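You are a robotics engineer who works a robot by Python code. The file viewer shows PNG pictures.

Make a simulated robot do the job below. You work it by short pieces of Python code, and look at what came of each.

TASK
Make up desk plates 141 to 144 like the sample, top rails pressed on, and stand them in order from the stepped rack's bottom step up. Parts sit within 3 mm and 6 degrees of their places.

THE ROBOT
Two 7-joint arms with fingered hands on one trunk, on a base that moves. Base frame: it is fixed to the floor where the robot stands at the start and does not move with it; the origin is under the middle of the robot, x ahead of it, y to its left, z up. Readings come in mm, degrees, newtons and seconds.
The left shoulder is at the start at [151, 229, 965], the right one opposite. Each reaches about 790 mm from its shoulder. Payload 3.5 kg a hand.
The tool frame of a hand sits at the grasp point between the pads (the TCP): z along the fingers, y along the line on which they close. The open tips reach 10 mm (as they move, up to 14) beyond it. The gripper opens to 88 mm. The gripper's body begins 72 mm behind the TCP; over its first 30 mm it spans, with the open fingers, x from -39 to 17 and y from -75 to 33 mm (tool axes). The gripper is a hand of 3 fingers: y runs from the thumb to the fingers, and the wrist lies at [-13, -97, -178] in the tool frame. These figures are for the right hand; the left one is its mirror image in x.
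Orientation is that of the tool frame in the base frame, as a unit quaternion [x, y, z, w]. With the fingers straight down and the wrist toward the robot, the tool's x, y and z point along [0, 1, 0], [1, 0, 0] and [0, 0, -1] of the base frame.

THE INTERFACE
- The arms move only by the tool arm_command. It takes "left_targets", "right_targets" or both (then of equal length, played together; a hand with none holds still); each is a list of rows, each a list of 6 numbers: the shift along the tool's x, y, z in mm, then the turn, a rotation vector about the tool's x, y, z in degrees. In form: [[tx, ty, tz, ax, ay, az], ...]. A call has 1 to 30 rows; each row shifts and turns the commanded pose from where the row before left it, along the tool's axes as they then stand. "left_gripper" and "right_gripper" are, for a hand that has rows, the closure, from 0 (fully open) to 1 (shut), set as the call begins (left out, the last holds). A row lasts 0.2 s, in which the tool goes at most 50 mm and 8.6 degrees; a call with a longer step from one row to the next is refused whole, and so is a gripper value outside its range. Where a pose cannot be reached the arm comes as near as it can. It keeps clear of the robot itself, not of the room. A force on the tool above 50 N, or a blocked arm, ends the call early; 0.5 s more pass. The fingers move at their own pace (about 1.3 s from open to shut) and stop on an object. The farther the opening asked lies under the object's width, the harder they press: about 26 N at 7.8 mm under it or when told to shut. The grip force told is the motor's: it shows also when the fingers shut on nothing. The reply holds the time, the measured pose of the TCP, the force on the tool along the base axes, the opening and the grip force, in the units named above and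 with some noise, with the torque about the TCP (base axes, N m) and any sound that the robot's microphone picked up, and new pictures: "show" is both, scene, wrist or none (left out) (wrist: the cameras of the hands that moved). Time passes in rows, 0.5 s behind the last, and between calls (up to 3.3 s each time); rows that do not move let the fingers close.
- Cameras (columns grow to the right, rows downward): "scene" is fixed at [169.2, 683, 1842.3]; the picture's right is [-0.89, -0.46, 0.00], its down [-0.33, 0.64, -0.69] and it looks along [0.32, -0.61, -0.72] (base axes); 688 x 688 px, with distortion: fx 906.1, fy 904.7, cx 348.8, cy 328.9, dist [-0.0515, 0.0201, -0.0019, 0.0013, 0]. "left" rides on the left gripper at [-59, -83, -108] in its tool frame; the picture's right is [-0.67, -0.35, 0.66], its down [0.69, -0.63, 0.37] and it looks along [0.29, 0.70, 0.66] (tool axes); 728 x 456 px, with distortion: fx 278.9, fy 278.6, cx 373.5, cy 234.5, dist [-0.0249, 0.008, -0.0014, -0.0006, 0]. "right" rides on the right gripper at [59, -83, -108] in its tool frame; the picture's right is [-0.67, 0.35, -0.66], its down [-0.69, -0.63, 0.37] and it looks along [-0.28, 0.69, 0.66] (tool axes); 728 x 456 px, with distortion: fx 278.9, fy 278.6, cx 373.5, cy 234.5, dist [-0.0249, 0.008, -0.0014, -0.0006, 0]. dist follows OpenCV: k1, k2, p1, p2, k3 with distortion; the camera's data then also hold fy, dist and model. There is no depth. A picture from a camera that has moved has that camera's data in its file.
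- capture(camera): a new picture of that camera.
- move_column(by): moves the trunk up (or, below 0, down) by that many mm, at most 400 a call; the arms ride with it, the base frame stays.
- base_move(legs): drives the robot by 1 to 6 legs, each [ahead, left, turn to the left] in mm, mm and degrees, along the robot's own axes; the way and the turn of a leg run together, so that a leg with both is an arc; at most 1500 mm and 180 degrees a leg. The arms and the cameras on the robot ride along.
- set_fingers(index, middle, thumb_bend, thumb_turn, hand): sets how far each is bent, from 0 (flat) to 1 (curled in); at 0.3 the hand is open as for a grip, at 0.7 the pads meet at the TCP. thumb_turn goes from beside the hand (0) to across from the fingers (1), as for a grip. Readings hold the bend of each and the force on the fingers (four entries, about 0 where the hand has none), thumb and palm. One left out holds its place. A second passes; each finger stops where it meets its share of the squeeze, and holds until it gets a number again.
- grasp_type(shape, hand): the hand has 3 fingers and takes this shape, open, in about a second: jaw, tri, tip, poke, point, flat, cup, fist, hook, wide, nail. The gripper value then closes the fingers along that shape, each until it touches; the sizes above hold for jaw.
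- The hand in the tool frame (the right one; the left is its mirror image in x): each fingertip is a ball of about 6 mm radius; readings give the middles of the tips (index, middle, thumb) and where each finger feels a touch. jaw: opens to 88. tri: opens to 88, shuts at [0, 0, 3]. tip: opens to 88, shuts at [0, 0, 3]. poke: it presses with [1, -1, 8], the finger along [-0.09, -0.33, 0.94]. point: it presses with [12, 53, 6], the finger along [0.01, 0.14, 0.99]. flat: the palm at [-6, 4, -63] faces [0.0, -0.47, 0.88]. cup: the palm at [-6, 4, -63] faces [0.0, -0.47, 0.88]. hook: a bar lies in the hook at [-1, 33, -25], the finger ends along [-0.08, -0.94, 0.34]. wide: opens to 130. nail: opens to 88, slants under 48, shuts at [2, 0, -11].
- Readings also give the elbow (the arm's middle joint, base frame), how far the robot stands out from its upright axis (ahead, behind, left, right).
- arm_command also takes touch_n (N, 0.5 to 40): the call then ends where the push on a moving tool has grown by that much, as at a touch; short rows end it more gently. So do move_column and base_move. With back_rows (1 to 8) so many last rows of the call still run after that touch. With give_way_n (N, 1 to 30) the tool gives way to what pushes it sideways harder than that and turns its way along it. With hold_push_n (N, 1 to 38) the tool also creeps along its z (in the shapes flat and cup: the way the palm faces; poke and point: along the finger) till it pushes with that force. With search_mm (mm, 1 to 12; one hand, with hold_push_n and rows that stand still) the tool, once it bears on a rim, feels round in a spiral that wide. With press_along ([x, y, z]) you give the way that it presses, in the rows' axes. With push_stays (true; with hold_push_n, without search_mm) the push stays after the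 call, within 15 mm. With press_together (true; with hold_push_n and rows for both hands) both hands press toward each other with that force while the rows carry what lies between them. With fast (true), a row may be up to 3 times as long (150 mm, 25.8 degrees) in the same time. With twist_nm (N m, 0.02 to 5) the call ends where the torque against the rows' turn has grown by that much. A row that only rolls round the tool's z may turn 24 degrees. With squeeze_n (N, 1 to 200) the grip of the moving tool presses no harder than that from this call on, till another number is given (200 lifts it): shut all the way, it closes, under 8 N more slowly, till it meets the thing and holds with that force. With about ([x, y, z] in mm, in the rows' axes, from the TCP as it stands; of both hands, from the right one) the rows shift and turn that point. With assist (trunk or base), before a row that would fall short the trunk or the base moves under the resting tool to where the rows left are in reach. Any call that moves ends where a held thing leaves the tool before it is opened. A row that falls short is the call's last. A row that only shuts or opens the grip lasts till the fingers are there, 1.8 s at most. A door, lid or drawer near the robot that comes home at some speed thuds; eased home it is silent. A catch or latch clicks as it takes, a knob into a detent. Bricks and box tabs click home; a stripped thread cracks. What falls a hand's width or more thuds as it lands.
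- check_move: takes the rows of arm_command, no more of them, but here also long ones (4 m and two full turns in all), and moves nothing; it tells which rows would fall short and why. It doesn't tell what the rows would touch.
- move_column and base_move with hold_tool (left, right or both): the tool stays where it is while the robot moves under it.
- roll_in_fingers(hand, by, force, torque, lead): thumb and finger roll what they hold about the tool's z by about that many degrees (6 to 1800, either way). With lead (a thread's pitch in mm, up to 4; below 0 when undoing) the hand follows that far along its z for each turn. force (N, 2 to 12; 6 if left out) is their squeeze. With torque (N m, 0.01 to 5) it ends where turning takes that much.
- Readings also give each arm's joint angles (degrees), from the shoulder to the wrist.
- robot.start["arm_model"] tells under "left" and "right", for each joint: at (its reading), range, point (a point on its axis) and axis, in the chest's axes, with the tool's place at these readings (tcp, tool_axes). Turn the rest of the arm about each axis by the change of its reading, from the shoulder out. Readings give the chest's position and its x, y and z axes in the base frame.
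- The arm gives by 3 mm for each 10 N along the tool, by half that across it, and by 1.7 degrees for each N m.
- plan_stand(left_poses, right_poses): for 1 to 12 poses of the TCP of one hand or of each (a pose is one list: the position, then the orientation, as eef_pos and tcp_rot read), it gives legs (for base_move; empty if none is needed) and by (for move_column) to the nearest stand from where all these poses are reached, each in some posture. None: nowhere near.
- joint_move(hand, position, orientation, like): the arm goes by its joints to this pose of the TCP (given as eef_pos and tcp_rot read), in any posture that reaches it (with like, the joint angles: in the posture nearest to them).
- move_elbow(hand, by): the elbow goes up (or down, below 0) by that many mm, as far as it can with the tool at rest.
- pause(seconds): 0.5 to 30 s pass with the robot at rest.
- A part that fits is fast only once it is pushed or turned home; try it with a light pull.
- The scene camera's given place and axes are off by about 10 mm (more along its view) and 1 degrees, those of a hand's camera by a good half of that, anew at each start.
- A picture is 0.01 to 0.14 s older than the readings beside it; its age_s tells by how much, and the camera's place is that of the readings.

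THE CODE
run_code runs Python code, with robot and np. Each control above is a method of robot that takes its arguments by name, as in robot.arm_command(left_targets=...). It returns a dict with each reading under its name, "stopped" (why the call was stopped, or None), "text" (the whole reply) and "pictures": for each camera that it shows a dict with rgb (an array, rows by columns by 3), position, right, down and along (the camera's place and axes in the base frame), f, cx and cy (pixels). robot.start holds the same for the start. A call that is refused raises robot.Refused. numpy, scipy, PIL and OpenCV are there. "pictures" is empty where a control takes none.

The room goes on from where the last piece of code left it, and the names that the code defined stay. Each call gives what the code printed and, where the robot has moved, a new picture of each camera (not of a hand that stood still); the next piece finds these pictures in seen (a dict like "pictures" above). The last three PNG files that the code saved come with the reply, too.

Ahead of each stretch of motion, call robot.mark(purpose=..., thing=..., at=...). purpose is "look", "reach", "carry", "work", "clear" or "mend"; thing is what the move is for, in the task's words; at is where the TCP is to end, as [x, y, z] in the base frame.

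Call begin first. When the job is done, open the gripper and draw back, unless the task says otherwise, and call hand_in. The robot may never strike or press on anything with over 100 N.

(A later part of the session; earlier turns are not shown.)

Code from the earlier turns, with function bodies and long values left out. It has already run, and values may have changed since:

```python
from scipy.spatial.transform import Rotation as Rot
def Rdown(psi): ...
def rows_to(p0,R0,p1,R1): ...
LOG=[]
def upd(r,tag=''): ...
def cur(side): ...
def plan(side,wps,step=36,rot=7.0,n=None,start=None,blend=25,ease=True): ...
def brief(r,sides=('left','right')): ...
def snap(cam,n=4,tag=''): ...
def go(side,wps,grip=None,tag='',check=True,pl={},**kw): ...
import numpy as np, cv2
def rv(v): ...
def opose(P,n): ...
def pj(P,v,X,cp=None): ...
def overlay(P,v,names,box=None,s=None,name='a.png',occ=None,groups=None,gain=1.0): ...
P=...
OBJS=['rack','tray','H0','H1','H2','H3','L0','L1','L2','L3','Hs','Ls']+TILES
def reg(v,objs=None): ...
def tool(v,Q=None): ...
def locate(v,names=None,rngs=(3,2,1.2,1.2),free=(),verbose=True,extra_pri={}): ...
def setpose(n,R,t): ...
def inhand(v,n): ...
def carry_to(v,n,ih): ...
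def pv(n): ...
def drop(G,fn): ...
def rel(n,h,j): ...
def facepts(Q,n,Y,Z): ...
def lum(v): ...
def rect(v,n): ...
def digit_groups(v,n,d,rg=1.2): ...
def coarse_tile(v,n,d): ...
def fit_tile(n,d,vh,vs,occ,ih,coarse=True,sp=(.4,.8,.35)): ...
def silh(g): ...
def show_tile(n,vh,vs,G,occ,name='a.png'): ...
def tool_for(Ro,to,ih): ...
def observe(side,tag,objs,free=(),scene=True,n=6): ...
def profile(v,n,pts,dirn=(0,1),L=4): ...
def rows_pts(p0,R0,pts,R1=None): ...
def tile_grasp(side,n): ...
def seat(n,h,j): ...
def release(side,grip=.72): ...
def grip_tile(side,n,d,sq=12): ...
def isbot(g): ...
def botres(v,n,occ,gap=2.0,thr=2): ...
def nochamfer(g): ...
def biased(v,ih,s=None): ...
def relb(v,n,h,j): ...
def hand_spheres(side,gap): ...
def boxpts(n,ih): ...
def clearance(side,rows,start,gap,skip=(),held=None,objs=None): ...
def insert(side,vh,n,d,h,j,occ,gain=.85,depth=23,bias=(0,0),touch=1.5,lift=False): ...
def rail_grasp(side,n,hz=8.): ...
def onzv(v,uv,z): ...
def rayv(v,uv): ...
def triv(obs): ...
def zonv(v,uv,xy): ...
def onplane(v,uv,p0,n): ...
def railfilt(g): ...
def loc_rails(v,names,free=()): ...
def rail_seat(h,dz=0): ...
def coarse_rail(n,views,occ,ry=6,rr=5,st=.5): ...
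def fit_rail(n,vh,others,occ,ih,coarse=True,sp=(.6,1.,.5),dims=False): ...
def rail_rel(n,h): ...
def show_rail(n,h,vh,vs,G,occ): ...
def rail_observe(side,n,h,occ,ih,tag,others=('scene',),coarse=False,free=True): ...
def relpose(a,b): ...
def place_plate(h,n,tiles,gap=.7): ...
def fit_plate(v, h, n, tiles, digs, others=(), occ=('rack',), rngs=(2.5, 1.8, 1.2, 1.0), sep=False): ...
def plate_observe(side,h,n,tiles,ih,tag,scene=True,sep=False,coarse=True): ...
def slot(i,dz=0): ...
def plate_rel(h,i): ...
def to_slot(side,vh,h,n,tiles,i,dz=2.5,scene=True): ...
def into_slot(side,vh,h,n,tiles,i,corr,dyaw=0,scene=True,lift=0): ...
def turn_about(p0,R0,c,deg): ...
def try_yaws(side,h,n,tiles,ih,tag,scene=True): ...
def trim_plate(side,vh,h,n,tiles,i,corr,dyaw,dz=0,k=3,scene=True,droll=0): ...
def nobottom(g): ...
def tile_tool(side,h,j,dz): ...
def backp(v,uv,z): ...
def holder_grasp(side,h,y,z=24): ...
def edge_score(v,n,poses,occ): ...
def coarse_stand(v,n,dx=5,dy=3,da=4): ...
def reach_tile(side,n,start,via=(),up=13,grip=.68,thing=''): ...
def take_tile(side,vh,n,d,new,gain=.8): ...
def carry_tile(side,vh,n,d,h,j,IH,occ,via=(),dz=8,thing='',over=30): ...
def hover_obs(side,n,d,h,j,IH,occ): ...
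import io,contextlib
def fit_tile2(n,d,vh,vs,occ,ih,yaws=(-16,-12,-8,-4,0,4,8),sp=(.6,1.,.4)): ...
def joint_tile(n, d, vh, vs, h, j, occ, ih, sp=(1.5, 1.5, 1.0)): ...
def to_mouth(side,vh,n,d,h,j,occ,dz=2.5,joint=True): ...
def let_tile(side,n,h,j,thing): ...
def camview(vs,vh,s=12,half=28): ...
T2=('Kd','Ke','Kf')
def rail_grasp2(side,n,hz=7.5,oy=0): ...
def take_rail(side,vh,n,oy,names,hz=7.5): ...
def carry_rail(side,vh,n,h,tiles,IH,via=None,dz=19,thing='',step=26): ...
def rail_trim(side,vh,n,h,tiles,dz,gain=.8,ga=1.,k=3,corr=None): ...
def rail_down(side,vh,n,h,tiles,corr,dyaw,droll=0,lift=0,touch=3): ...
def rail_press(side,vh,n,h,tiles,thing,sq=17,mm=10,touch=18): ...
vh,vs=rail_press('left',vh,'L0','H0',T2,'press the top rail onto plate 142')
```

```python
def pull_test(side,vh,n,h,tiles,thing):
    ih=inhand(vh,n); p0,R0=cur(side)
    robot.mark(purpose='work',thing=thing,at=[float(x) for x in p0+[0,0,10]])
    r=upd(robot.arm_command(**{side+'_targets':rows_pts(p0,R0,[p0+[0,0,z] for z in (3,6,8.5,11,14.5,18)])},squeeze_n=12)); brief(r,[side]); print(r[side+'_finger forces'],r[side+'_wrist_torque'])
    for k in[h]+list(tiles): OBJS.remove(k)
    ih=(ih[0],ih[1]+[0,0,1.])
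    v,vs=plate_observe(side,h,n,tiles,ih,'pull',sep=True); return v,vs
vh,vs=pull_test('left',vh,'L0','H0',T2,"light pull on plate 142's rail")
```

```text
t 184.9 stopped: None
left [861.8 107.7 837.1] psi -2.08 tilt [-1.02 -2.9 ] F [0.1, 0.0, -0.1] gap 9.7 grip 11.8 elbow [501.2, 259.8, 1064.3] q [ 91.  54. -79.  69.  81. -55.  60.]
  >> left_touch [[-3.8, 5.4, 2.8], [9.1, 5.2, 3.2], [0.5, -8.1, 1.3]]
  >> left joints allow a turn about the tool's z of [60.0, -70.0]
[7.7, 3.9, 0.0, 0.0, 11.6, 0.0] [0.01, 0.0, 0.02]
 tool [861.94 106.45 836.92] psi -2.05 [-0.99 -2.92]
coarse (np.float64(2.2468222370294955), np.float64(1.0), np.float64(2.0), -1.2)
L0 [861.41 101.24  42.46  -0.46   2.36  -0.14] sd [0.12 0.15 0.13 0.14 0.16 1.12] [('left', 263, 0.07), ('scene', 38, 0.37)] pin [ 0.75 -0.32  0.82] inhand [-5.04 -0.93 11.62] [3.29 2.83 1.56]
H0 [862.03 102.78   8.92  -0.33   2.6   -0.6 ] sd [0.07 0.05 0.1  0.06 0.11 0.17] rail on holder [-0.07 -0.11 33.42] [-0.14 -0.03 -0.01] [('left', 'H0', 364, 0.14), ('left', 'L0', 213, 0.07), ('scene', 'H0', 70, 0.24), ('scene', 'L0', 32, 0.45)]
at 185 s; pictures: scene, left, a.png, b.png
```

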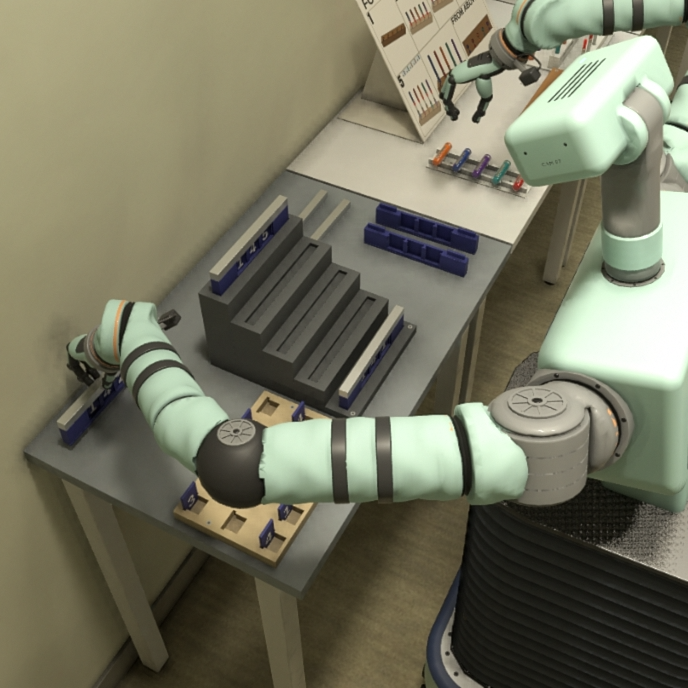

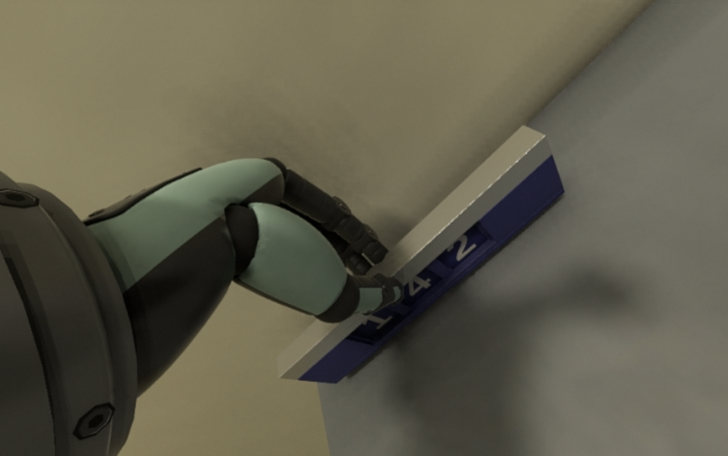

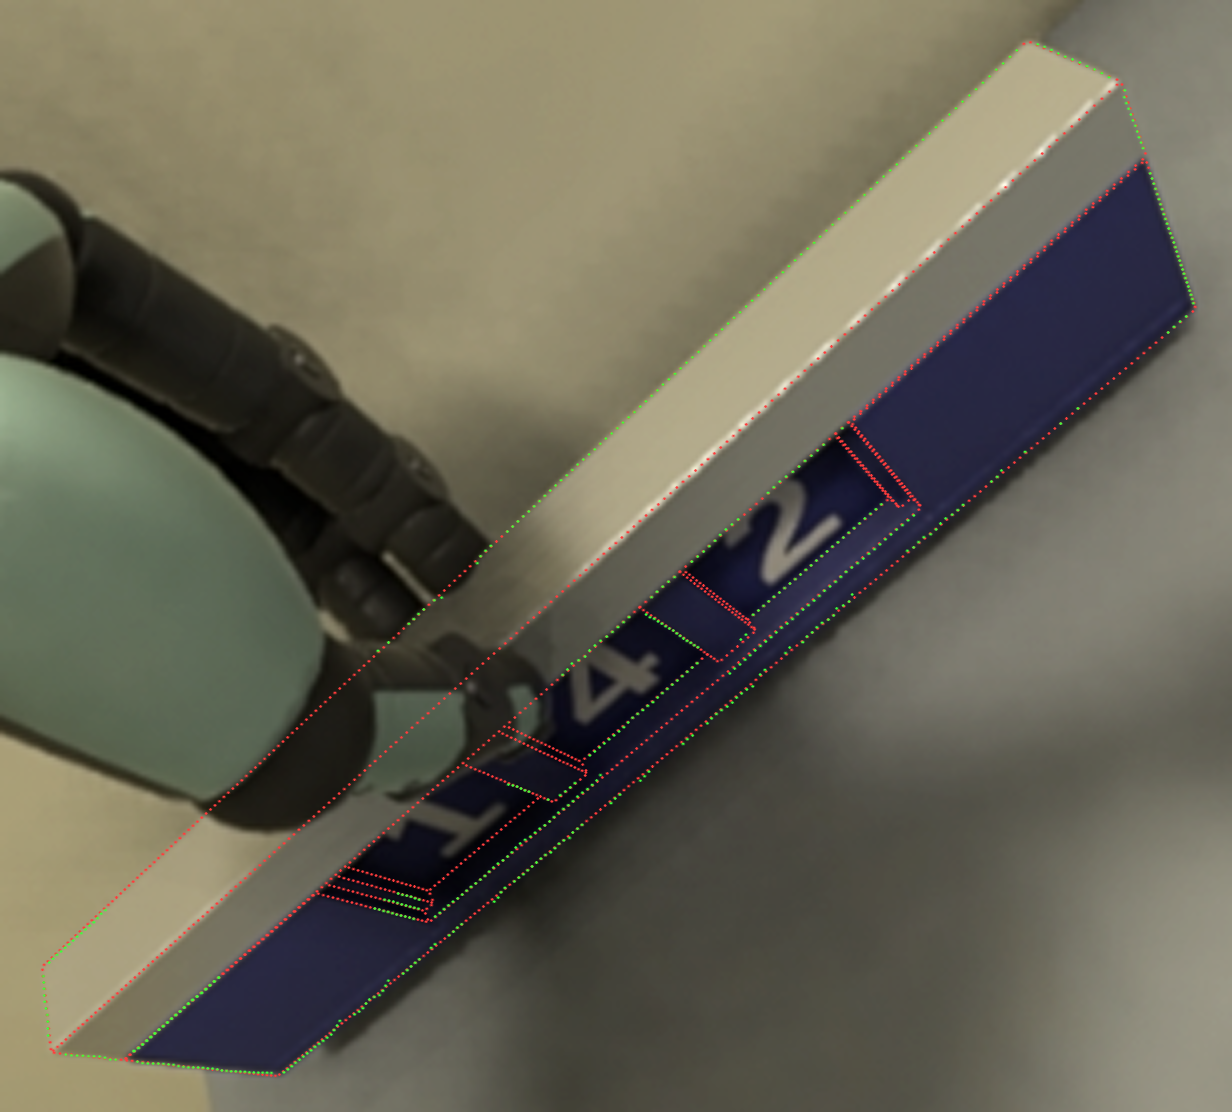

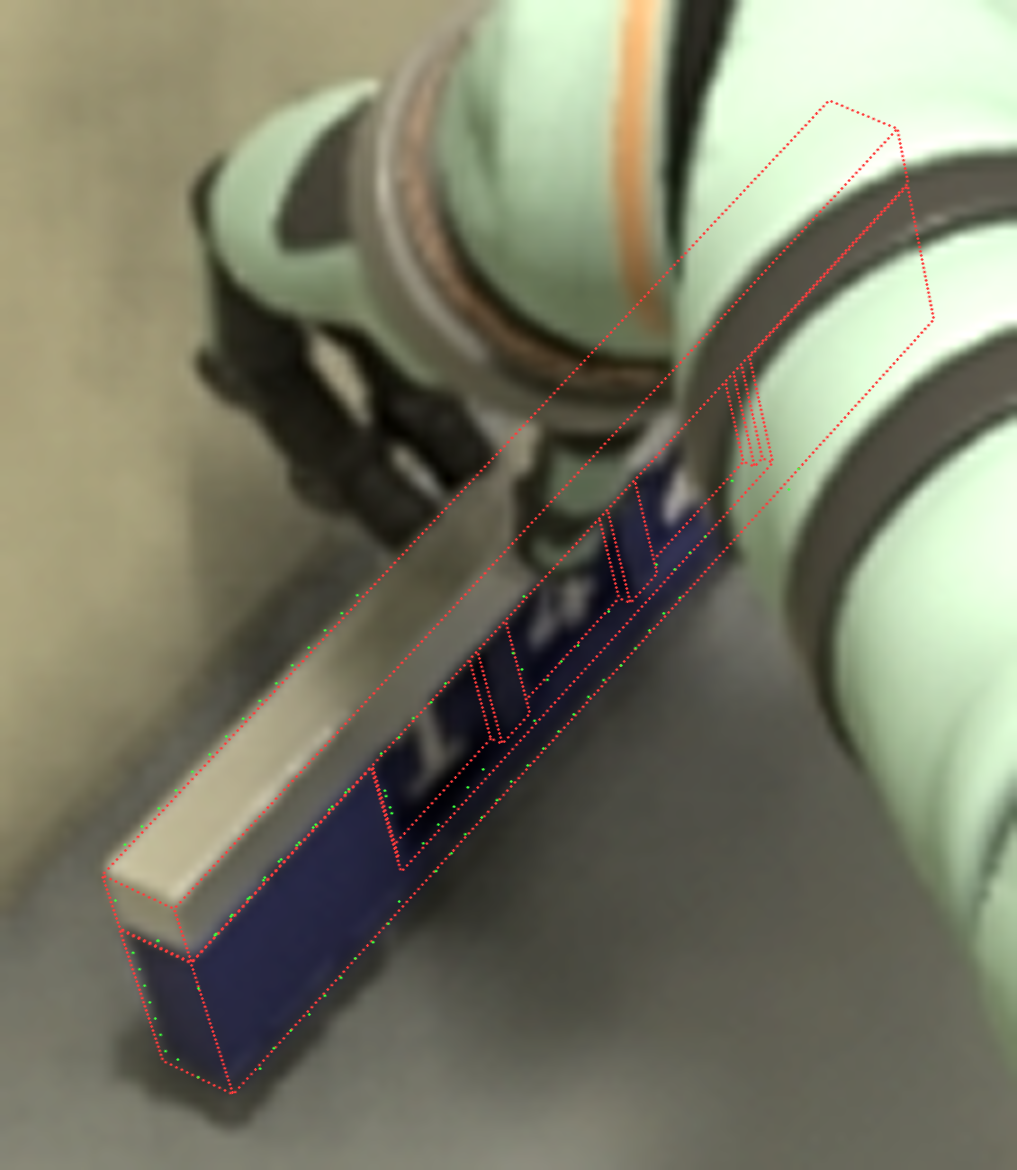

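```python
ih=inhand(vh,'L0')
r=upd(robot.pause(seconds=1.0)); brief(r,['left'])
vh,vs=plate_observe('left','H0','L0',T2,ih,'hang')
```

```text
t 185.9 stopped: None
left [861.6 107.8 836.9] psi -2.08 tilt [-1.02 -2.9 ] F [0.4, -0.4, -1.3] gap 9.7 grip 12.3 elbow [501.2, 259.8, 1064.3] q [ 91.  54. -79.  69.  81. -55.  60.]
  >> left_mean force [-0.06, 0.33, -1.54]
  >> left_touch [[-4.5, 5.8, 2.9], [9.0, 4.8, 3.1], [-0.3, -8.0, 1.5]]
  >> right_mean force [-0.27, -0.22, 0.08]
 tool [861.78 106.5  836.66] psi -2.06 [-0.99 -2.91]
coarse (np.float64(2.383678357546431), np.float64(0.0), np.float64(0.0), 0)
L0 [861.27 101.29  42.23  -0.46   2.24  -0.4 ] sd [0.12 0.14 0.13 0.13 0.16 1.1 ] [('left', 262, 0.07), ('scene', 39, 0.38)] pin [ 0.11 -0.14 -0.19] inhand [-5.05 -0.92 11.6 ] [3.17 2.57 1.55]
H0 [861.91 102.78   8.63  -0.41   2.34  -0.82] sd [0.08 0.05 0.11 0.05 0.1  0.23] rail on holder [-0.04 -0.14 33.63] [-0.01 -0.02 -0.02] [('left', 'H0', 354, 0.17), ('left', 'L0', 190, 0.08), ('scene', 'H0', 72, 0.25), ('scene', 'L0', 33, 0.37)]
at 186 s; pictures: scene, a.png, b.png
```

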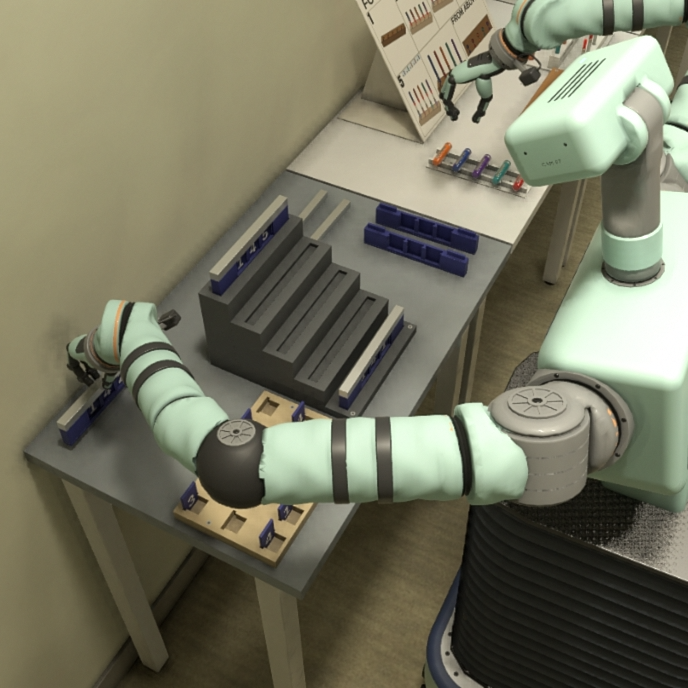

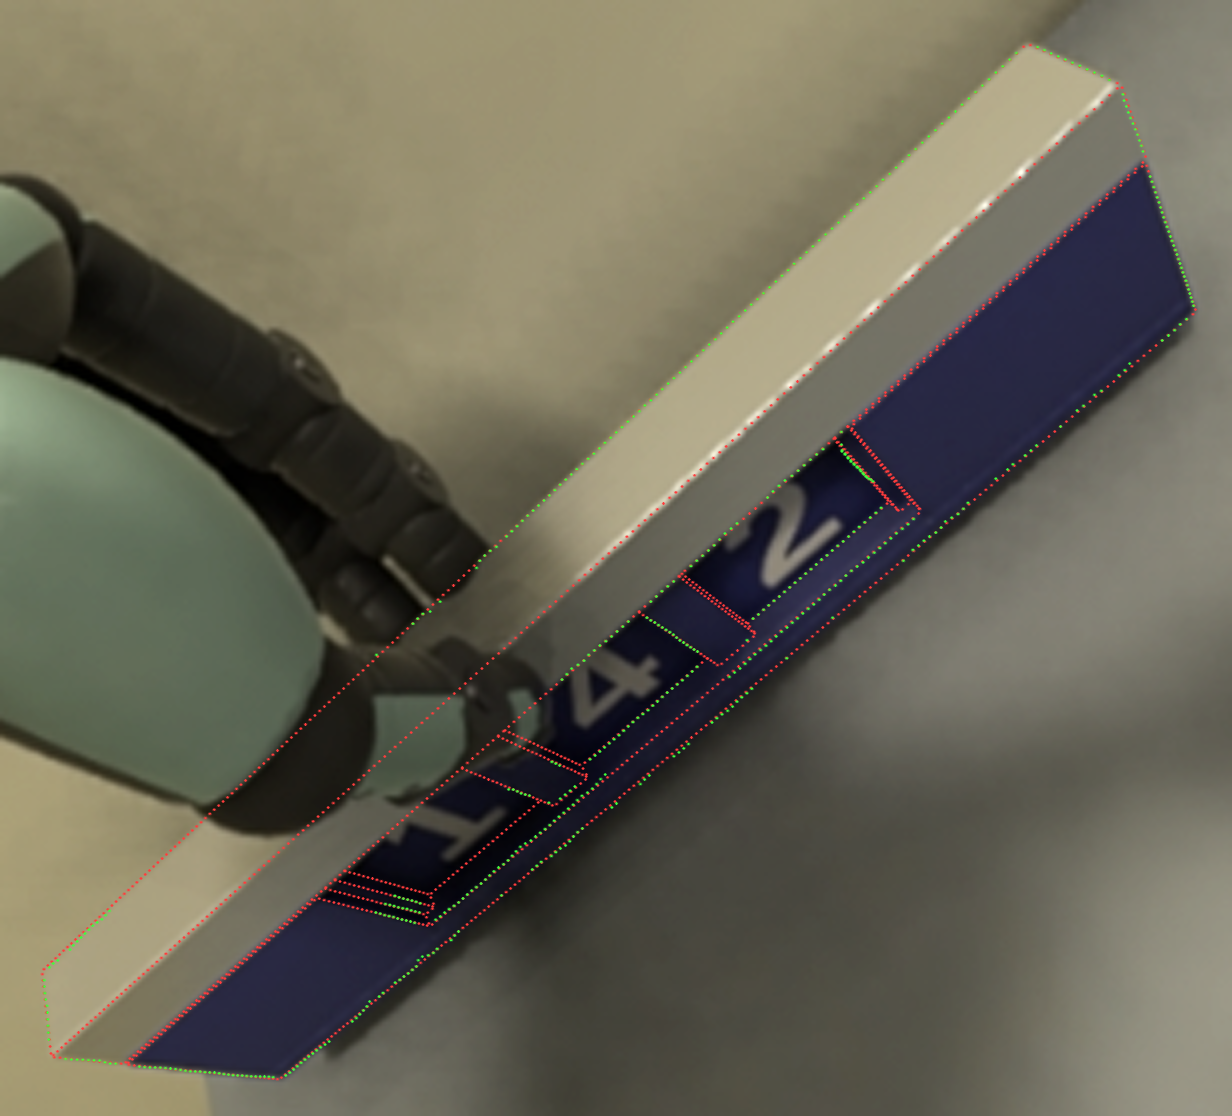

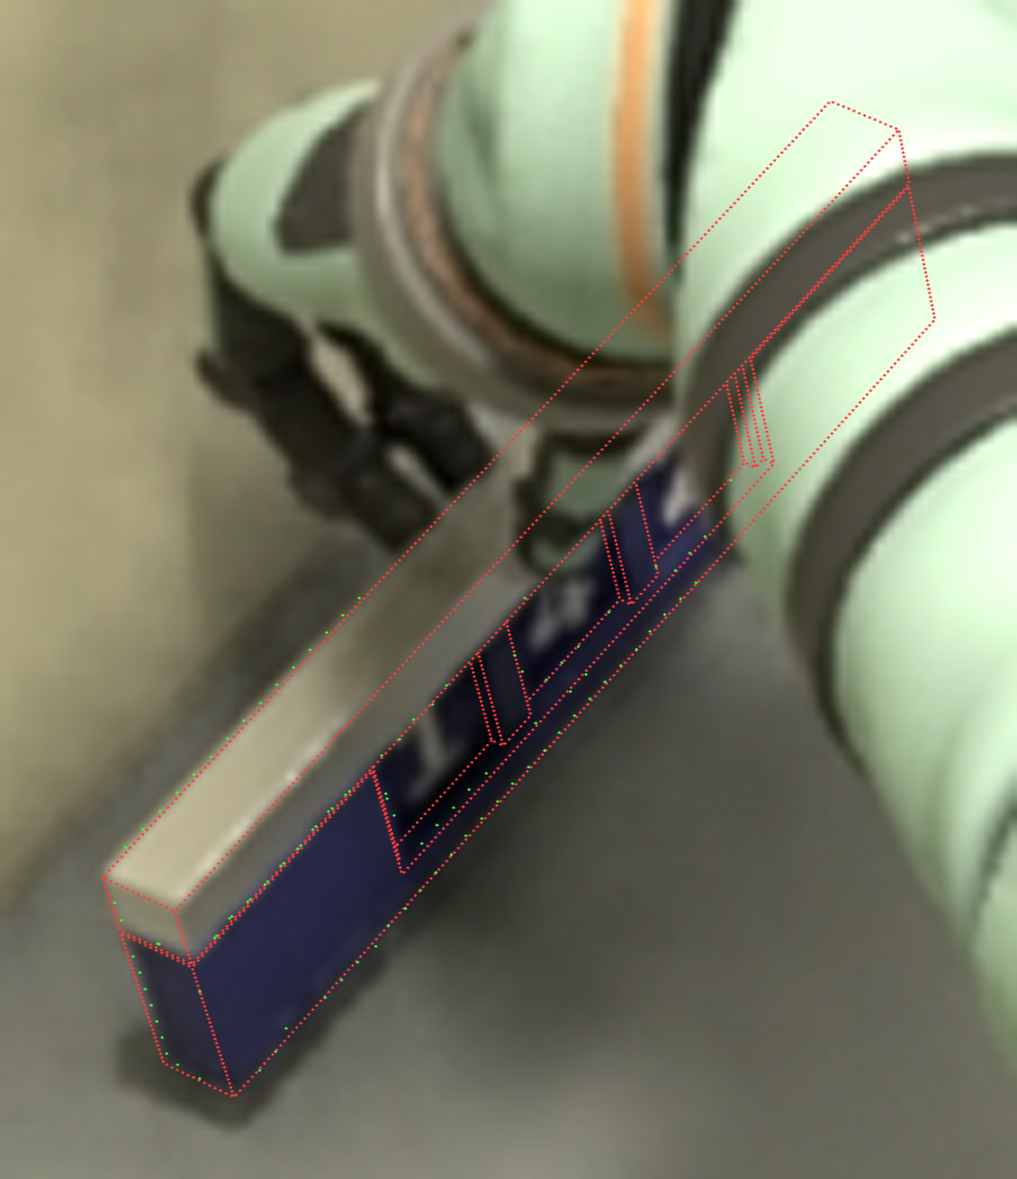

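```python
ER=np.array([0,-93.6,0.])
def plate_pose(i,e,roll,yaw=0,pitch=0):
    # pose of the holder with its right bottom end at e (slot frame, from its seated place on the rim)
    pk,Rk=slot(i); R=Rk@rv([roll,pitch,yaw]); return R,pk+Rk@(ER+np.array(e))-R@ER
def carry_plate(side,vh,h,n,tiles,i,via,thing,e=(0,1.6,10),roll=1.7,step=30,run=True,rot=6):
    IHp=inhand(vh,h); ih=inhand(vh,n); p0,R0=tool(vh); Ro,to=plate_pose(i,e,roll); pt,Rt=tool_for(Ro,to,IHp)
    wps=[(w[0],(Rt if w[1] is None else w[1]))+tuple(w[2:]) for w in via]+[(pt+[-2,0,40],Rt,28),(pt,Rt)]
    rows=plan(side,wps,start=(p0,R0),step=step,rot=rot)
    held=np.array([[x,y,z] for x in(-7,7) for y in np.linspace(-93.6,93.6,21) for z in(0,23,47)])@IHp[0].T+IHp[1]
    o=clearance(side,rows[:-2],(p0,R0),12,held=held); o2=clearance(side,rows,(p0,R0),12,held=held)
    c=robot.check_move(**{side+'_targets':rows})['text']; print(len(rows),c[:150])
    if not run: return
    assert o2[0][0]>5 and 'every row is in reach' in c
    robot.mark(purpose='carry',thing=thing,at=[float(x) for x in pt-[0,0,e[2]+8]])
    r=upd(robot.arm_command(**{side+'_targets':rows})); brief(r,[side]); print(r[side+'_finger forces'])
    v,vs=plate_observe(side,h,n,tiles,ih,'rack hover'); plate_rel(h,i); return v,vs
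p0,R0=tool(vh)
via=[(p0+[-12,4,75],R0,45),([600,110,932],None,70)]
carry_plate('left',vh,'H0','L0',T2,1,via,'',run=False)
```

```text
clear []
clear [(10.0, 'rack', 'held', 20, 0)]
21 every row is in reach
left fingertips at the last pose, as now bent (base frame): [[599.0, -128.0, 888.0], [600.0, -115.0, 888.0], [578.0, -123.0, 889
at 186 s; pictures: scene
```

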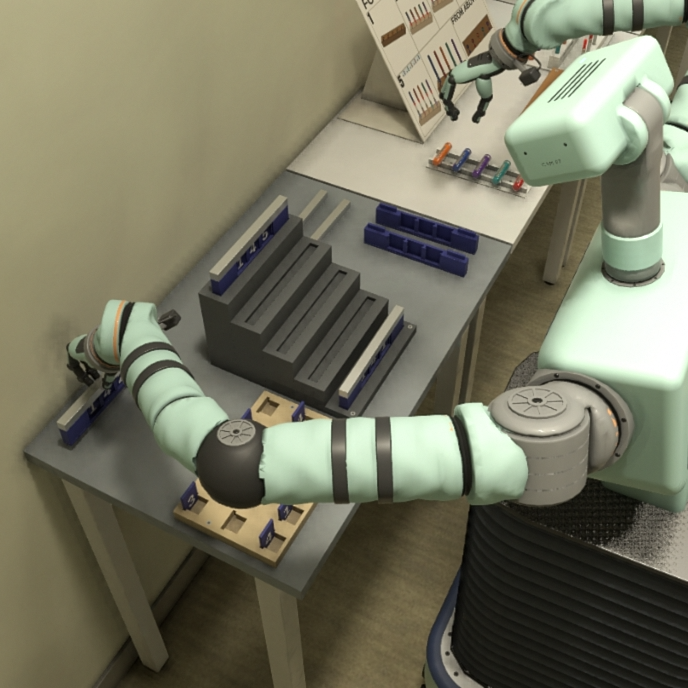

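```python
via=[(p0+[-12,8,75],R0,45),([592,116,936],None,65)]
vh,vs=carry_plate('left',vh,'H0','L0',T2,1,via,'plate 142 to the second step')
```

```text
clear []
clear [(10.0, 'rack', 'held', 20, 0)]
21 every row is in reach
left fingertips at the last pose, as now bent (base frame): [[599.0, -128.0, 888.0], [600.0, -115.0, 888.0], [578.0, -123.0, 888
t 190.6 stopped: None
left [ 590.  -124.2  891.3] psi -2.90 tilt [-1.1 -2. ] F [-0.2, -1.4, -1.2] gap 9.7 grip 12.0 elbow [530.6, 173.2, 1142.1] q [ 112.   42.  -88.  125.   88. -102.  142.]
  >> left_touch [[-5.4, 6.1, 2.8], [9.4, 5.2, 3.4], [-0.4, -7.9, 2.6]]
  >> left joints allow a turn about the tool's z of [170.0, -60.0]
[7.9, 3.4, 0.0, 0.1, 11.3, 0.1]
135 left rack hover 1949 med 0.19 [-0.85  0.27 -0.48 -0.08 -0.01  0.03]
 tool [ 590.   -123.95  890.1 ] psi -2.89 [-1.25 -1.91]
coarse (np.float64(1.5381589009988668), np.float64(-1.0), np.float64(1.0), 0)
L0 [ 589.33 -128.54   95.7    -2.7     2.8    -0.02] sd [0.1  0.16 0.14 0.15 0.17 0.9 ] [('left', 244, 0.07), ('scene', 8, 0.19)] pin [ 0.57 -0.06 -0.01] inhand [-4.39 -0.83 11.6 ] [3.96 1.95 0.16]
H0 [ 589.5  -126.99   61.65   -2.5     2.96    0.42] sd [0.09 0.05 0.14 0.06 0.12 0.23] rail on holder [-0.18 -0.03 33.85] [ 0.06 -0.11  0.  ] [('left', 'H0', 441, 0.15), ('left', 'L0', 180, 0.09), ('scene', 'H0', 13, 0.25), ('scene', 'L0', 6, 0.12)]
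 SLOT c [ 0.19  1.4  11.51] left end [ 1.85  1.26 16.34] right end [-1.47  1.54  6.67] ang [ 2.97  0.39 -1.01]
at 191 s; pictures: scene, left, a.png, b.png
```

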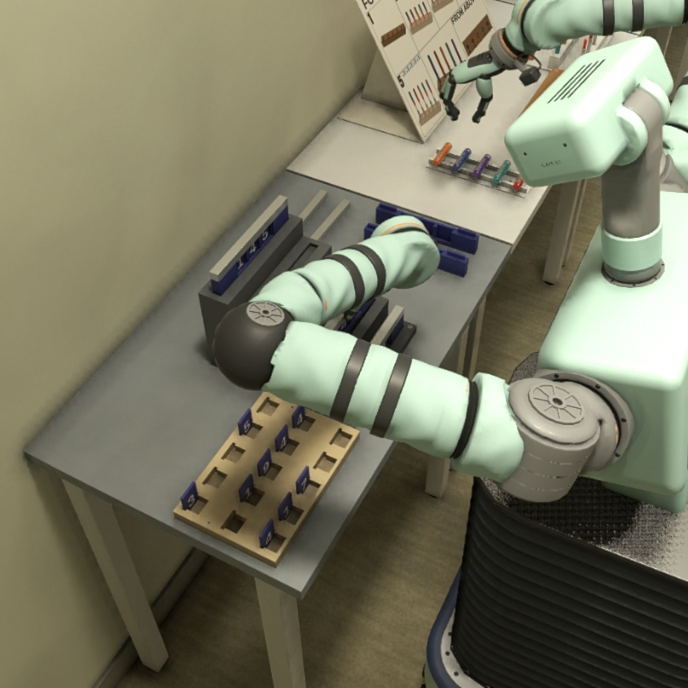

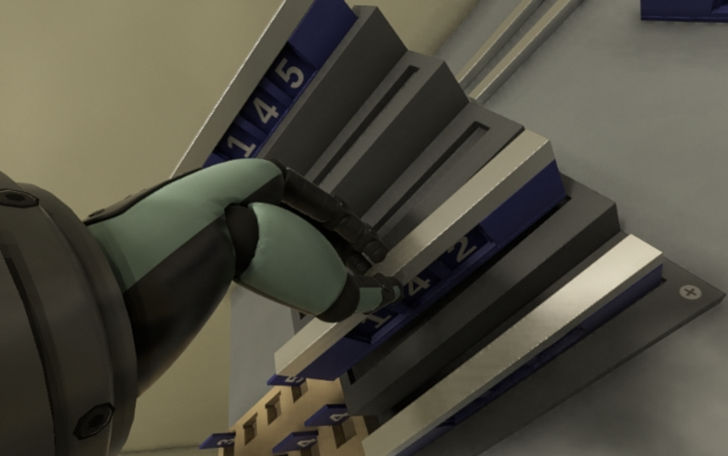

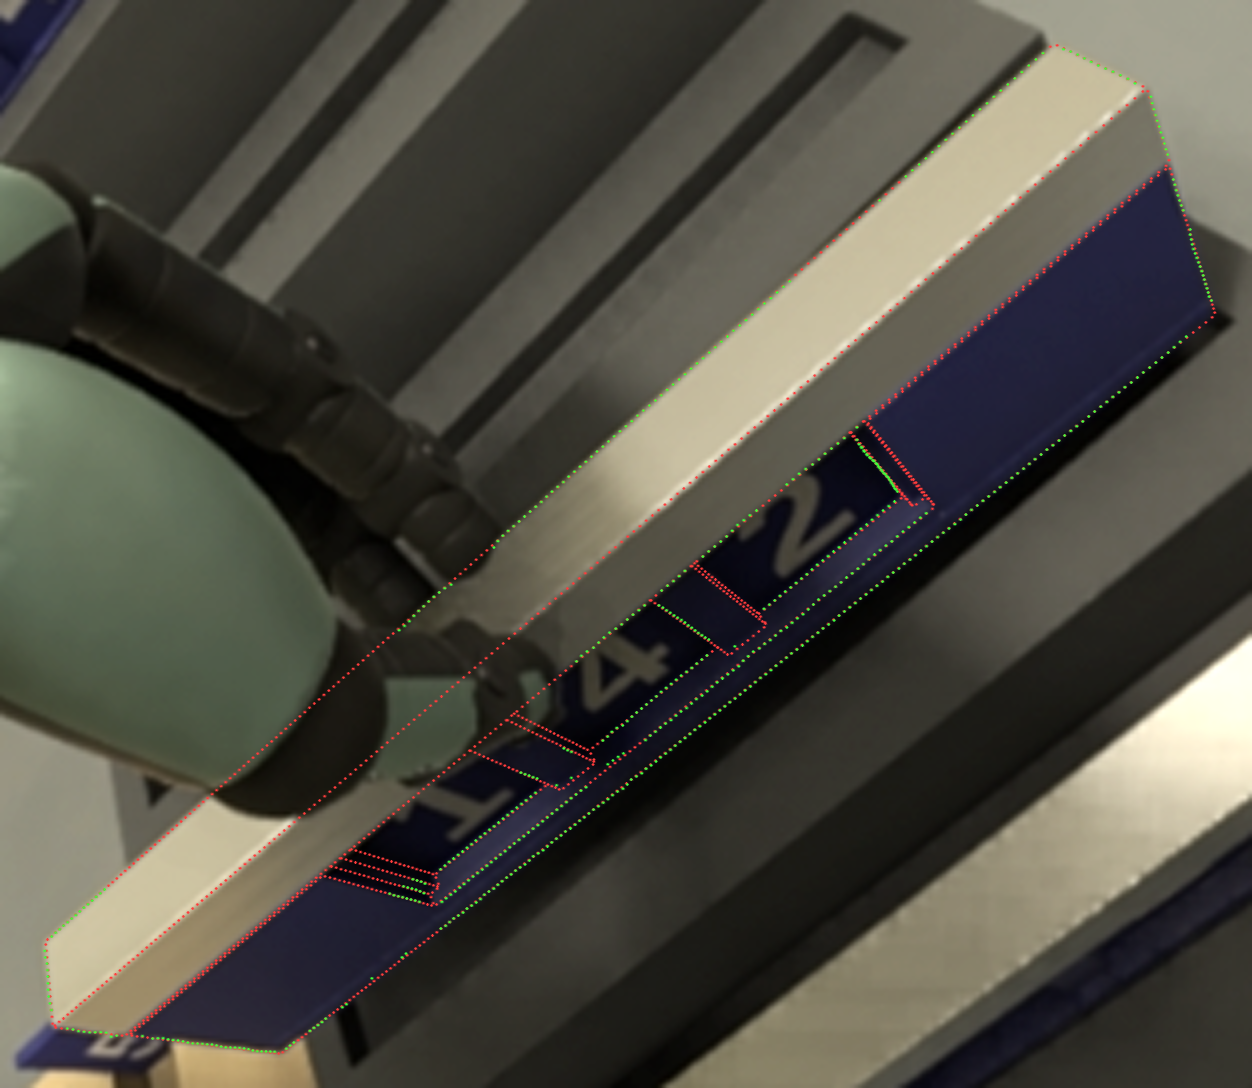

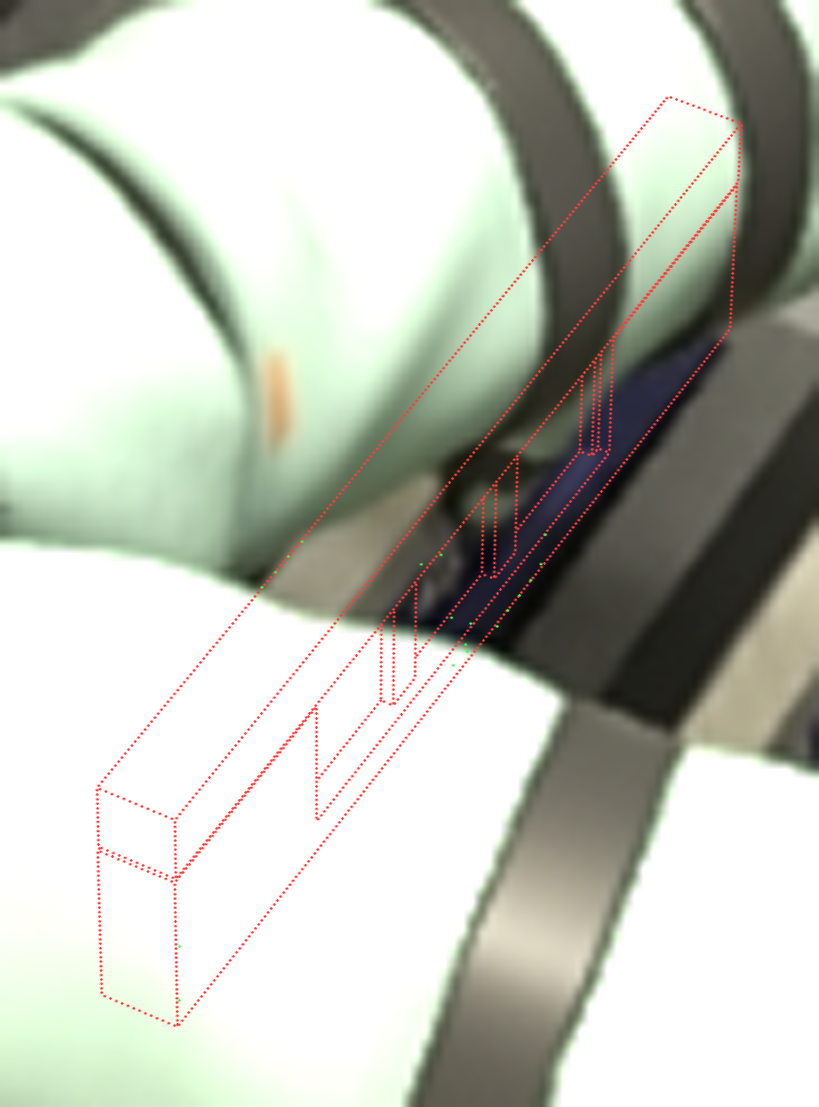

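```python
ih=inhand(vh,'L0')
G=fit_plate(vh,'H0','L0',T2,None,[],rngs=(1.2,1.,1.)); plate_rel('H0',1)
vr=snap('right',8,'second'); reg(vr,OBJS); locate(vr)
overlay(P,vr,OBJS+['H0','L0'],occ=OBJS+['H0','L0'],box=(0,0,300,160),s=5,gain=1.8)
```

```text
H0 [ 589.5  -126.99   61.65   -2.5     2.96    0.42] sd [0.09 0.05 0.14 0.06 0.12 0.23] rail on holder [-0.18 -0.03 33.85] [ 0.06 -0.11  0.  ] [('left', 'H0', 441, 0.15), ('left', 'L0', 180, 0.08)]
 SLOT c [ 0.19  1.4  11.51] left end [ 1.84  1.26 16.34] right end [-1.47  1.54  6.67] ang [ 2.97  0.4  -1.  ]
137 right second 771 med 0.16 [-0.84  0.2   0.11 -0.04 -0.06  0.07]
 tool [ 558.27 -505.27 1002.77] psi 9.99 [-0.17 -0.05]
at 191 s; pictures: a.png
```

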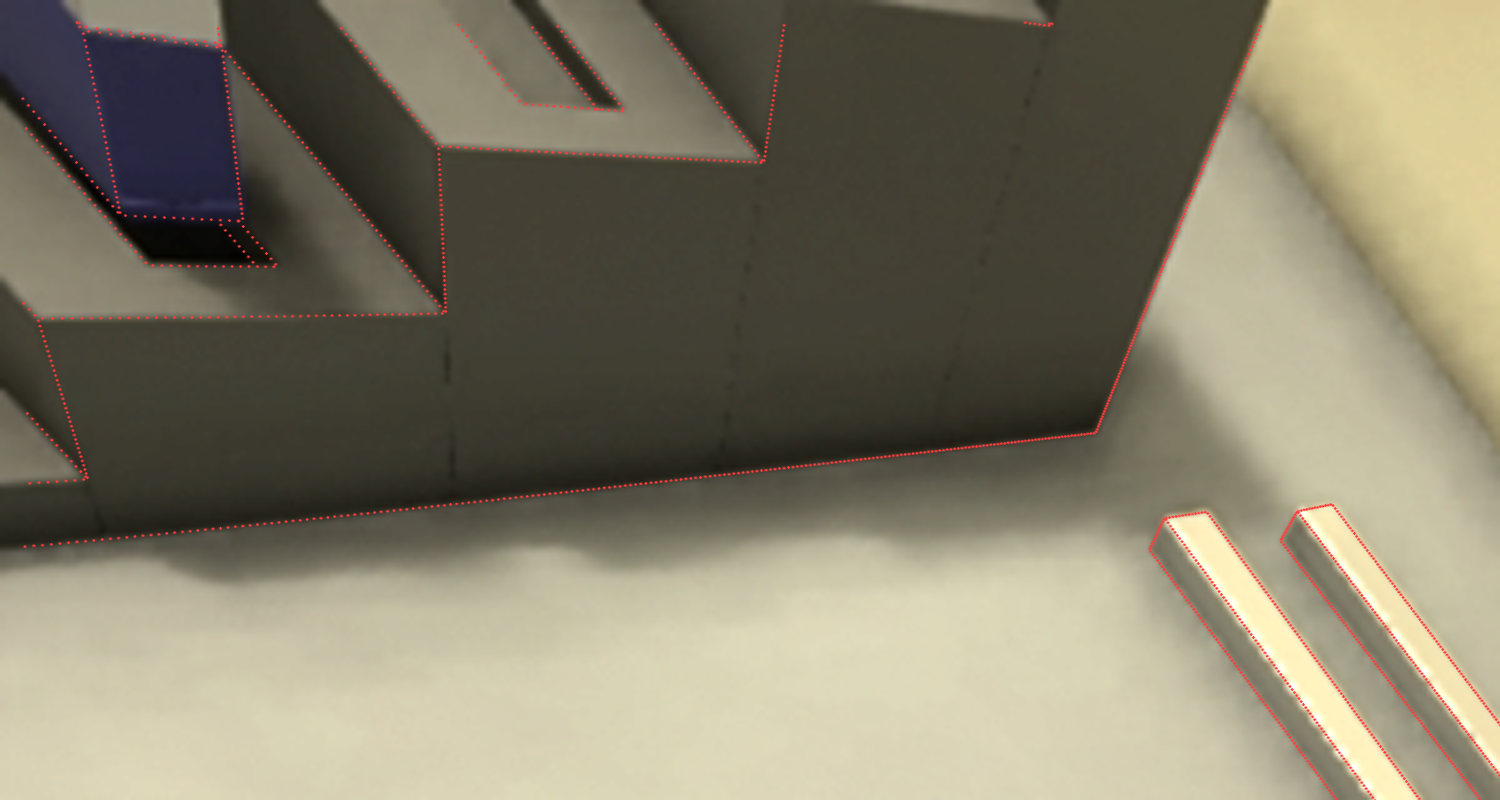

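```python
def plate_obs2(side,h,n,tiles,ih,tag,i,second='right',keep_pitch=False):
    with contextlib.redirect_stdout(io.StringIO()):
        if not keep_pitch: v,_=plate_observe(side,h,n,tiles,ih,tag,scene=False)
        else:
            v=snap(side,8,tag); reg(v,OBJS); carry_to(v,n,ih); place_plate(h,n,tiles); v['objs']+=[h,n]+list(tiles); locate(v,names=OBJS)
            fit_rail(n,v,[],['rack'],ih,coarse=True,sp=(1,1.5,1.5)); R,t=opose(P,n); piv=t+R@[0,0,6.5]; Rk=slot(i)[1]; a=Rot.from_matrix(Rk.T@R).as_rotvec(degrees=True); a[1]=0
            R=Rk@rv(a); setpose(n,R,piv-R@[0,0,6.5]); place_plate(h,n,tiles); fit_plate(v,h,n,tiles,None,[],rngs=(1.2,1.,1.))
    print('tool',tool(v)[0],'one view:',end=''); plate_rel(h,i); ws=[]
    if second:
        w=snap(second,8,tag); reg(w,OBJS); w['objs']+=[h,n]+list(tiles); locate(w,names=OBJS,verbose=False); ws=[w]
    G=fit_plate(v,h,n,tiles,None,ws,rngs=(1.3,1.,1.)); plate_rel(h,i); ih2=inhand(v,n); print('inhand',ih2[1],Rot.from_matrix(Rdown(0)@ih2[0]).as_rotvec(degrees=True))
    occ=[h,n,'rack']+list(tiles); overlay(P,v,[n,h],occ=occ,s=3,gain=1.5,groups=G)
    if ws:
        R,t=opose(P,h); u=pj(P,ws[0],(t+R@ER)[None])[0].astype(int); x0,y0=max(u[0]-50,0),max(u[1]-50,0)
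        if x0<628 and y0<376: overlay(P,ws[0],[h,n,'rack'],occ=occ,box=(x0,y0,x0+100,y0+80),s=8,gain=1.8,groups=G,name='b.png')
    return v
def plate_path(side,vh,h,i,seq,**kw):
    # seq: list of (e, roll, yaw) for the plate; the pitch is kept
    IHp=inhand(vh,h); p,R=tool(vh); Rk=slot(i)[1]; pitch=Rot.from_matrix(Rk.T@opose(P,h)[0]).as_rotvec(degrees=True)[1]; rows=[]
    for e,roll,yaw in seq:
        Ro,to=plate_pose(i,e,roll,yaw,pitch); p1,R1=tool_for(Ro,to,IHp); rows.append([float(a) for a in rows_to(p,R,p1,R1)]); p,R=p1,R1
    r=upd(robot.arm_command(**{side+'_targets':rows},**kw)); brief(r,[side]); print(r[side+'_wrist_torque']); return r
def plate_state(h,i):
    pk,Rk=slot(i); R,t=opose(P,h); return Rk.T@(t+R@ER-pk)-ER,Rot.from_matrix(Rk.T@R).as_rotvec(degrees=True)
def plate_trim(side,vh,h,n,tiles,i,e1,roll,yaw=0,k=3,second='right'):
    ih=inhand(vh,n); e,a=plate_state(h,i); e1=np.array(e1); seq=[]
    for f,g_ in zip(np.linspace(0,1,k+1)[1:],np.minimum(np.linspace(0,1,k+1)[1:]*1.5,1)):
        seq.append((e+(e1-e)*[g_,g_,f],a[0]+(roll-a[0])*g_,a[2]+(yaw-a[2])*g_))
    plate_path(side,vh,h,i,seq); return plate_obs2(side,h,n,tiles,ih,'rack mouth',i,second)
G=fit_plate(vh,'H0','L0',T2,None,[vr],rngs=(1.2,1.,1.)); plate_rel('H0',1)
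vh=plate_trim('left',vh,'H0','L0',T2,1,(0,1.6,3.8),2.4)
```

```text
H0 [ 589.56 -127.01   61.54   -2.43    3.08    0.39] sd [0.08 0.05 0.12 0.04 0.08 0.22] rail on holder [-0.16 -0.04 33.88] [ 0.05 -0.09  0.03] [('left', 'H0', 440, 0.15), ('left', 'L0', 181, 0.09), ('right', 'H0', 21, 0.2), ('right', 'L0', 1, 0.34)]
 SLOT c [ 0.25  1.38 11.4 ] left end [ 1.79  1.23 16.43] right end [-1.29  1.52  6.37] ang [ 3.08  0.36 -0.94]
t 191.8 stopped: None
left [ 589.  -123.1  887.2] psi -1.91 tilt [-2.06 -1.99] F [-0.4, -0.1, -0.8] gap 9.7 grip 12.2 elbow [531.9, 176.5, 1137.8] q [ 111.   42.  -88.  125.   88. -102.  144.]
  >> left_touch [[-4.9, 6.0, 3.0], [8.9, 5.9, 3.7], [0.5, -7.9, 1.9]]
  >> left joints allow a turn about the tool's z of [170.0, -60.0]
[0.04, -0.01, 0.0]
tool [ 589.05 -123.54  887.42] one view: SLOT c [-0.67  1.24  8.91] left end [-0.52  1.17 12.52] right end [-0.83  1.31  5.3 ] ang [ 2.21  0.28 -0.09]
H0 [ 588.69 -127.21   58.93   -1.46    2.41    0.32] sd [0.08 0.05 0.12 0.04 0.08 0.22] rail on holder [-0.15 -0.01 33.87] [ 0.03 -0.07  0.03] [('left', 'H0', 398, 0.13), ('left', 'L0', 158, 0.08), ('right', 'H0', 20, 0.15), ('right', 'L0', 1, 0.2)]
 SLOT c [-0.61  1.15  8.78] left end [-0.66  1.07 12.73] right end [-0.57  1.23  4.84] ang [2.41 0.32 0.04]
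inhand [-4.69 -0.59 11.94] [4.55 2.28 0.56]
at 192 s; pictures: scene, a.png, b.png
```

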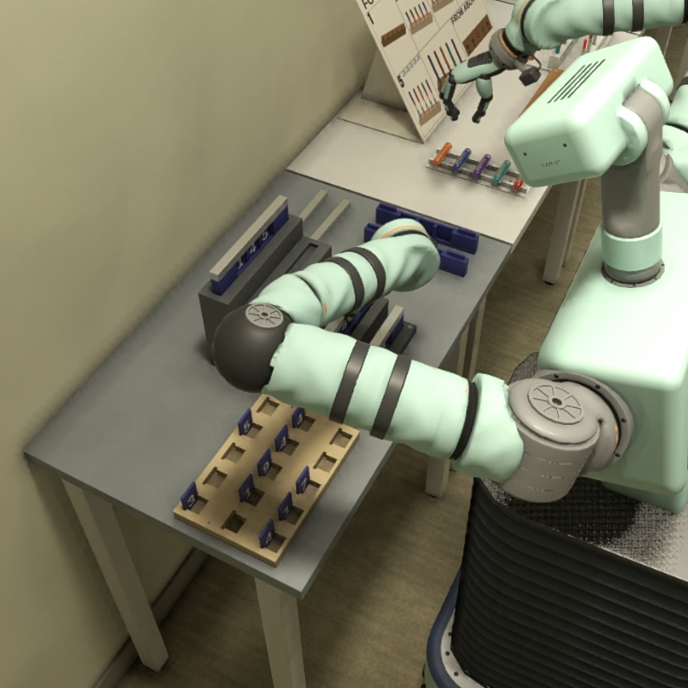

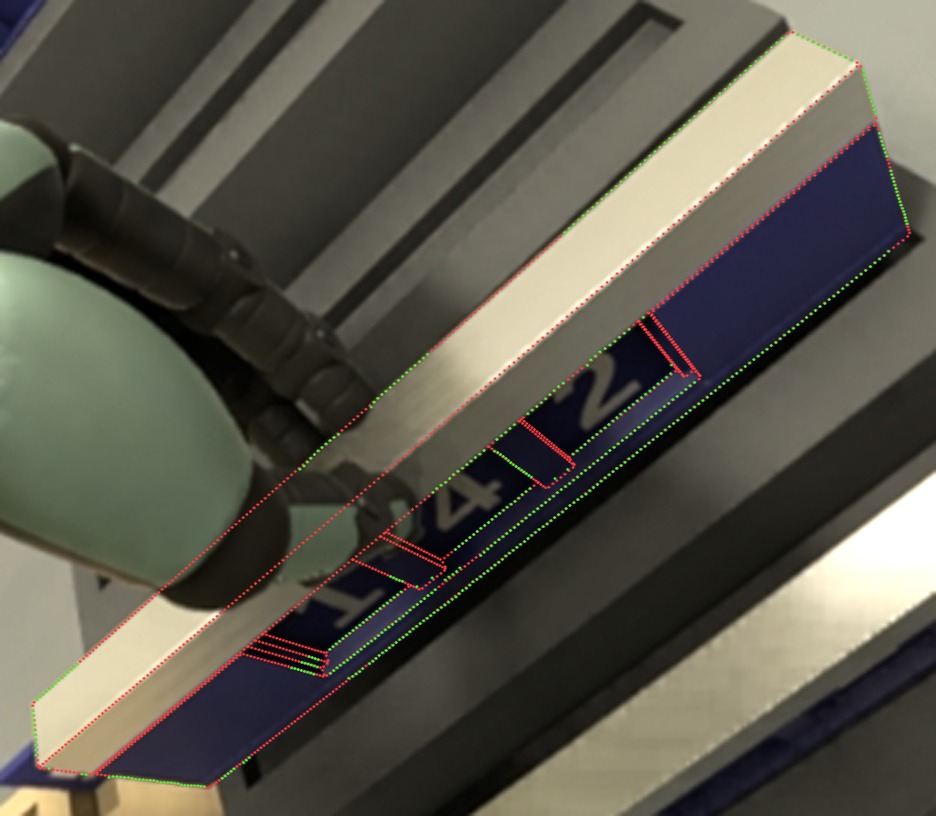

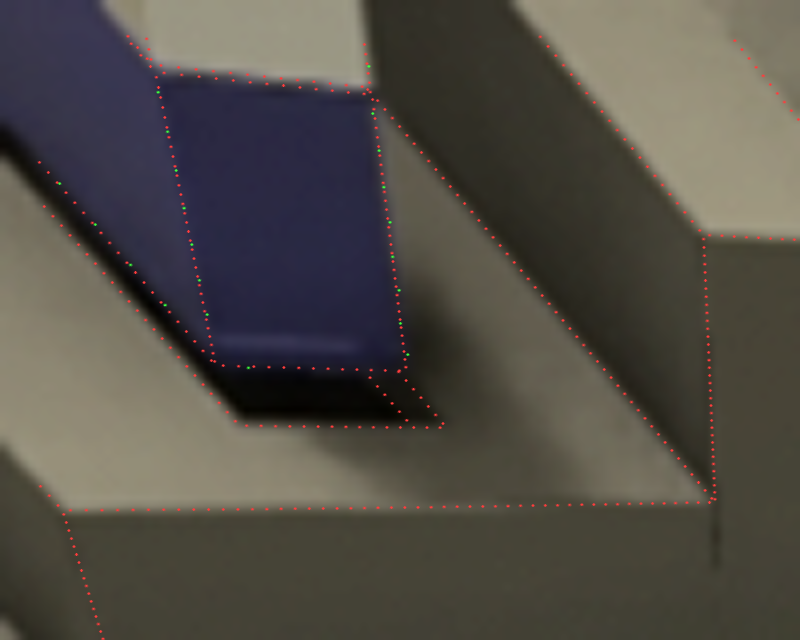

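```python
def plate_dip(side,vh,h,n,tiles,i,dx,dy=0,dyaw=0,z1=-2.6,second='right'):
    ih=inhand(vh,n); e,a=plate_state(h,i); zs=np.r_[e[2]-.3,np.arange(e[2]-1.2,z1+.4,-1.1),z1]
    seq=[((e[0]+dx,e[1]+dy,z),a[0],a[2]+dyaw) for z in zs]
    plate_path(side,vh,h,i,seq,touch_n=2.5); return plate_obs2(side,h,n,tiles,ih,'rack dip',i,second,keep_pitch=True)
vh=plate_dip('left',vh,'H0','L0',T2,1,.5)
```

```text
t 193.6 stopped: None
left [ 590.2 -124.4  879.8] psi -1.91 tilt [-2.06 -1.99] F [-0.2, 0.0, -1.5] gap 10.1 grip 12.0 elbow [532.3, 174.1, 1134.6] q [ 110.   41.  -88.  125.   86. -101.  143.]
  >> left_touch [[-5.3, 6.4, 2.9], [7.8, 6.6, 2.5], [0.3, -7.5, 1.5]]
  >> left joints allow a turn about the tool's z of [170.0, -60.0]
[0.0, 0.01, -0.02]
tool [ 590.92 -123.99  880.91] one view: SLOT c [ 1.15 -0.21  2.68] left end [ 1.88 -0.24  4.66] right end [ 0.43 -0.19  0.7 ] ang [ 1.21 -0.09 -0.44]
H0 [ 590.45 -128.67   52.74   -1.84    1.37    0.05] sd [0.09 0.04 0.12 0.04 0.08 0.22] rail on holder [-0.13 -0.02 33.9 ] [ 0.06 -0.02  0.02] [('left', 'H0', 449, 0.16), ('left', 'L0', 188, 0.09), ('right', 'H0', 14, 0.56), ('right', 'L0', 3, 0.67)]
 SLOT c [ 1.18 -0.26  2.59] left end [ 1.75 -0.28  4.82] right end [ 0.61 -0.23  0.36] ang [ 1.37  0.05 -0.35]
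inhand [-5.1  -0.8  11.58] [3.54 2.03 0.19]
at 194 s; pictures: scene, left, a.png, b.png
```

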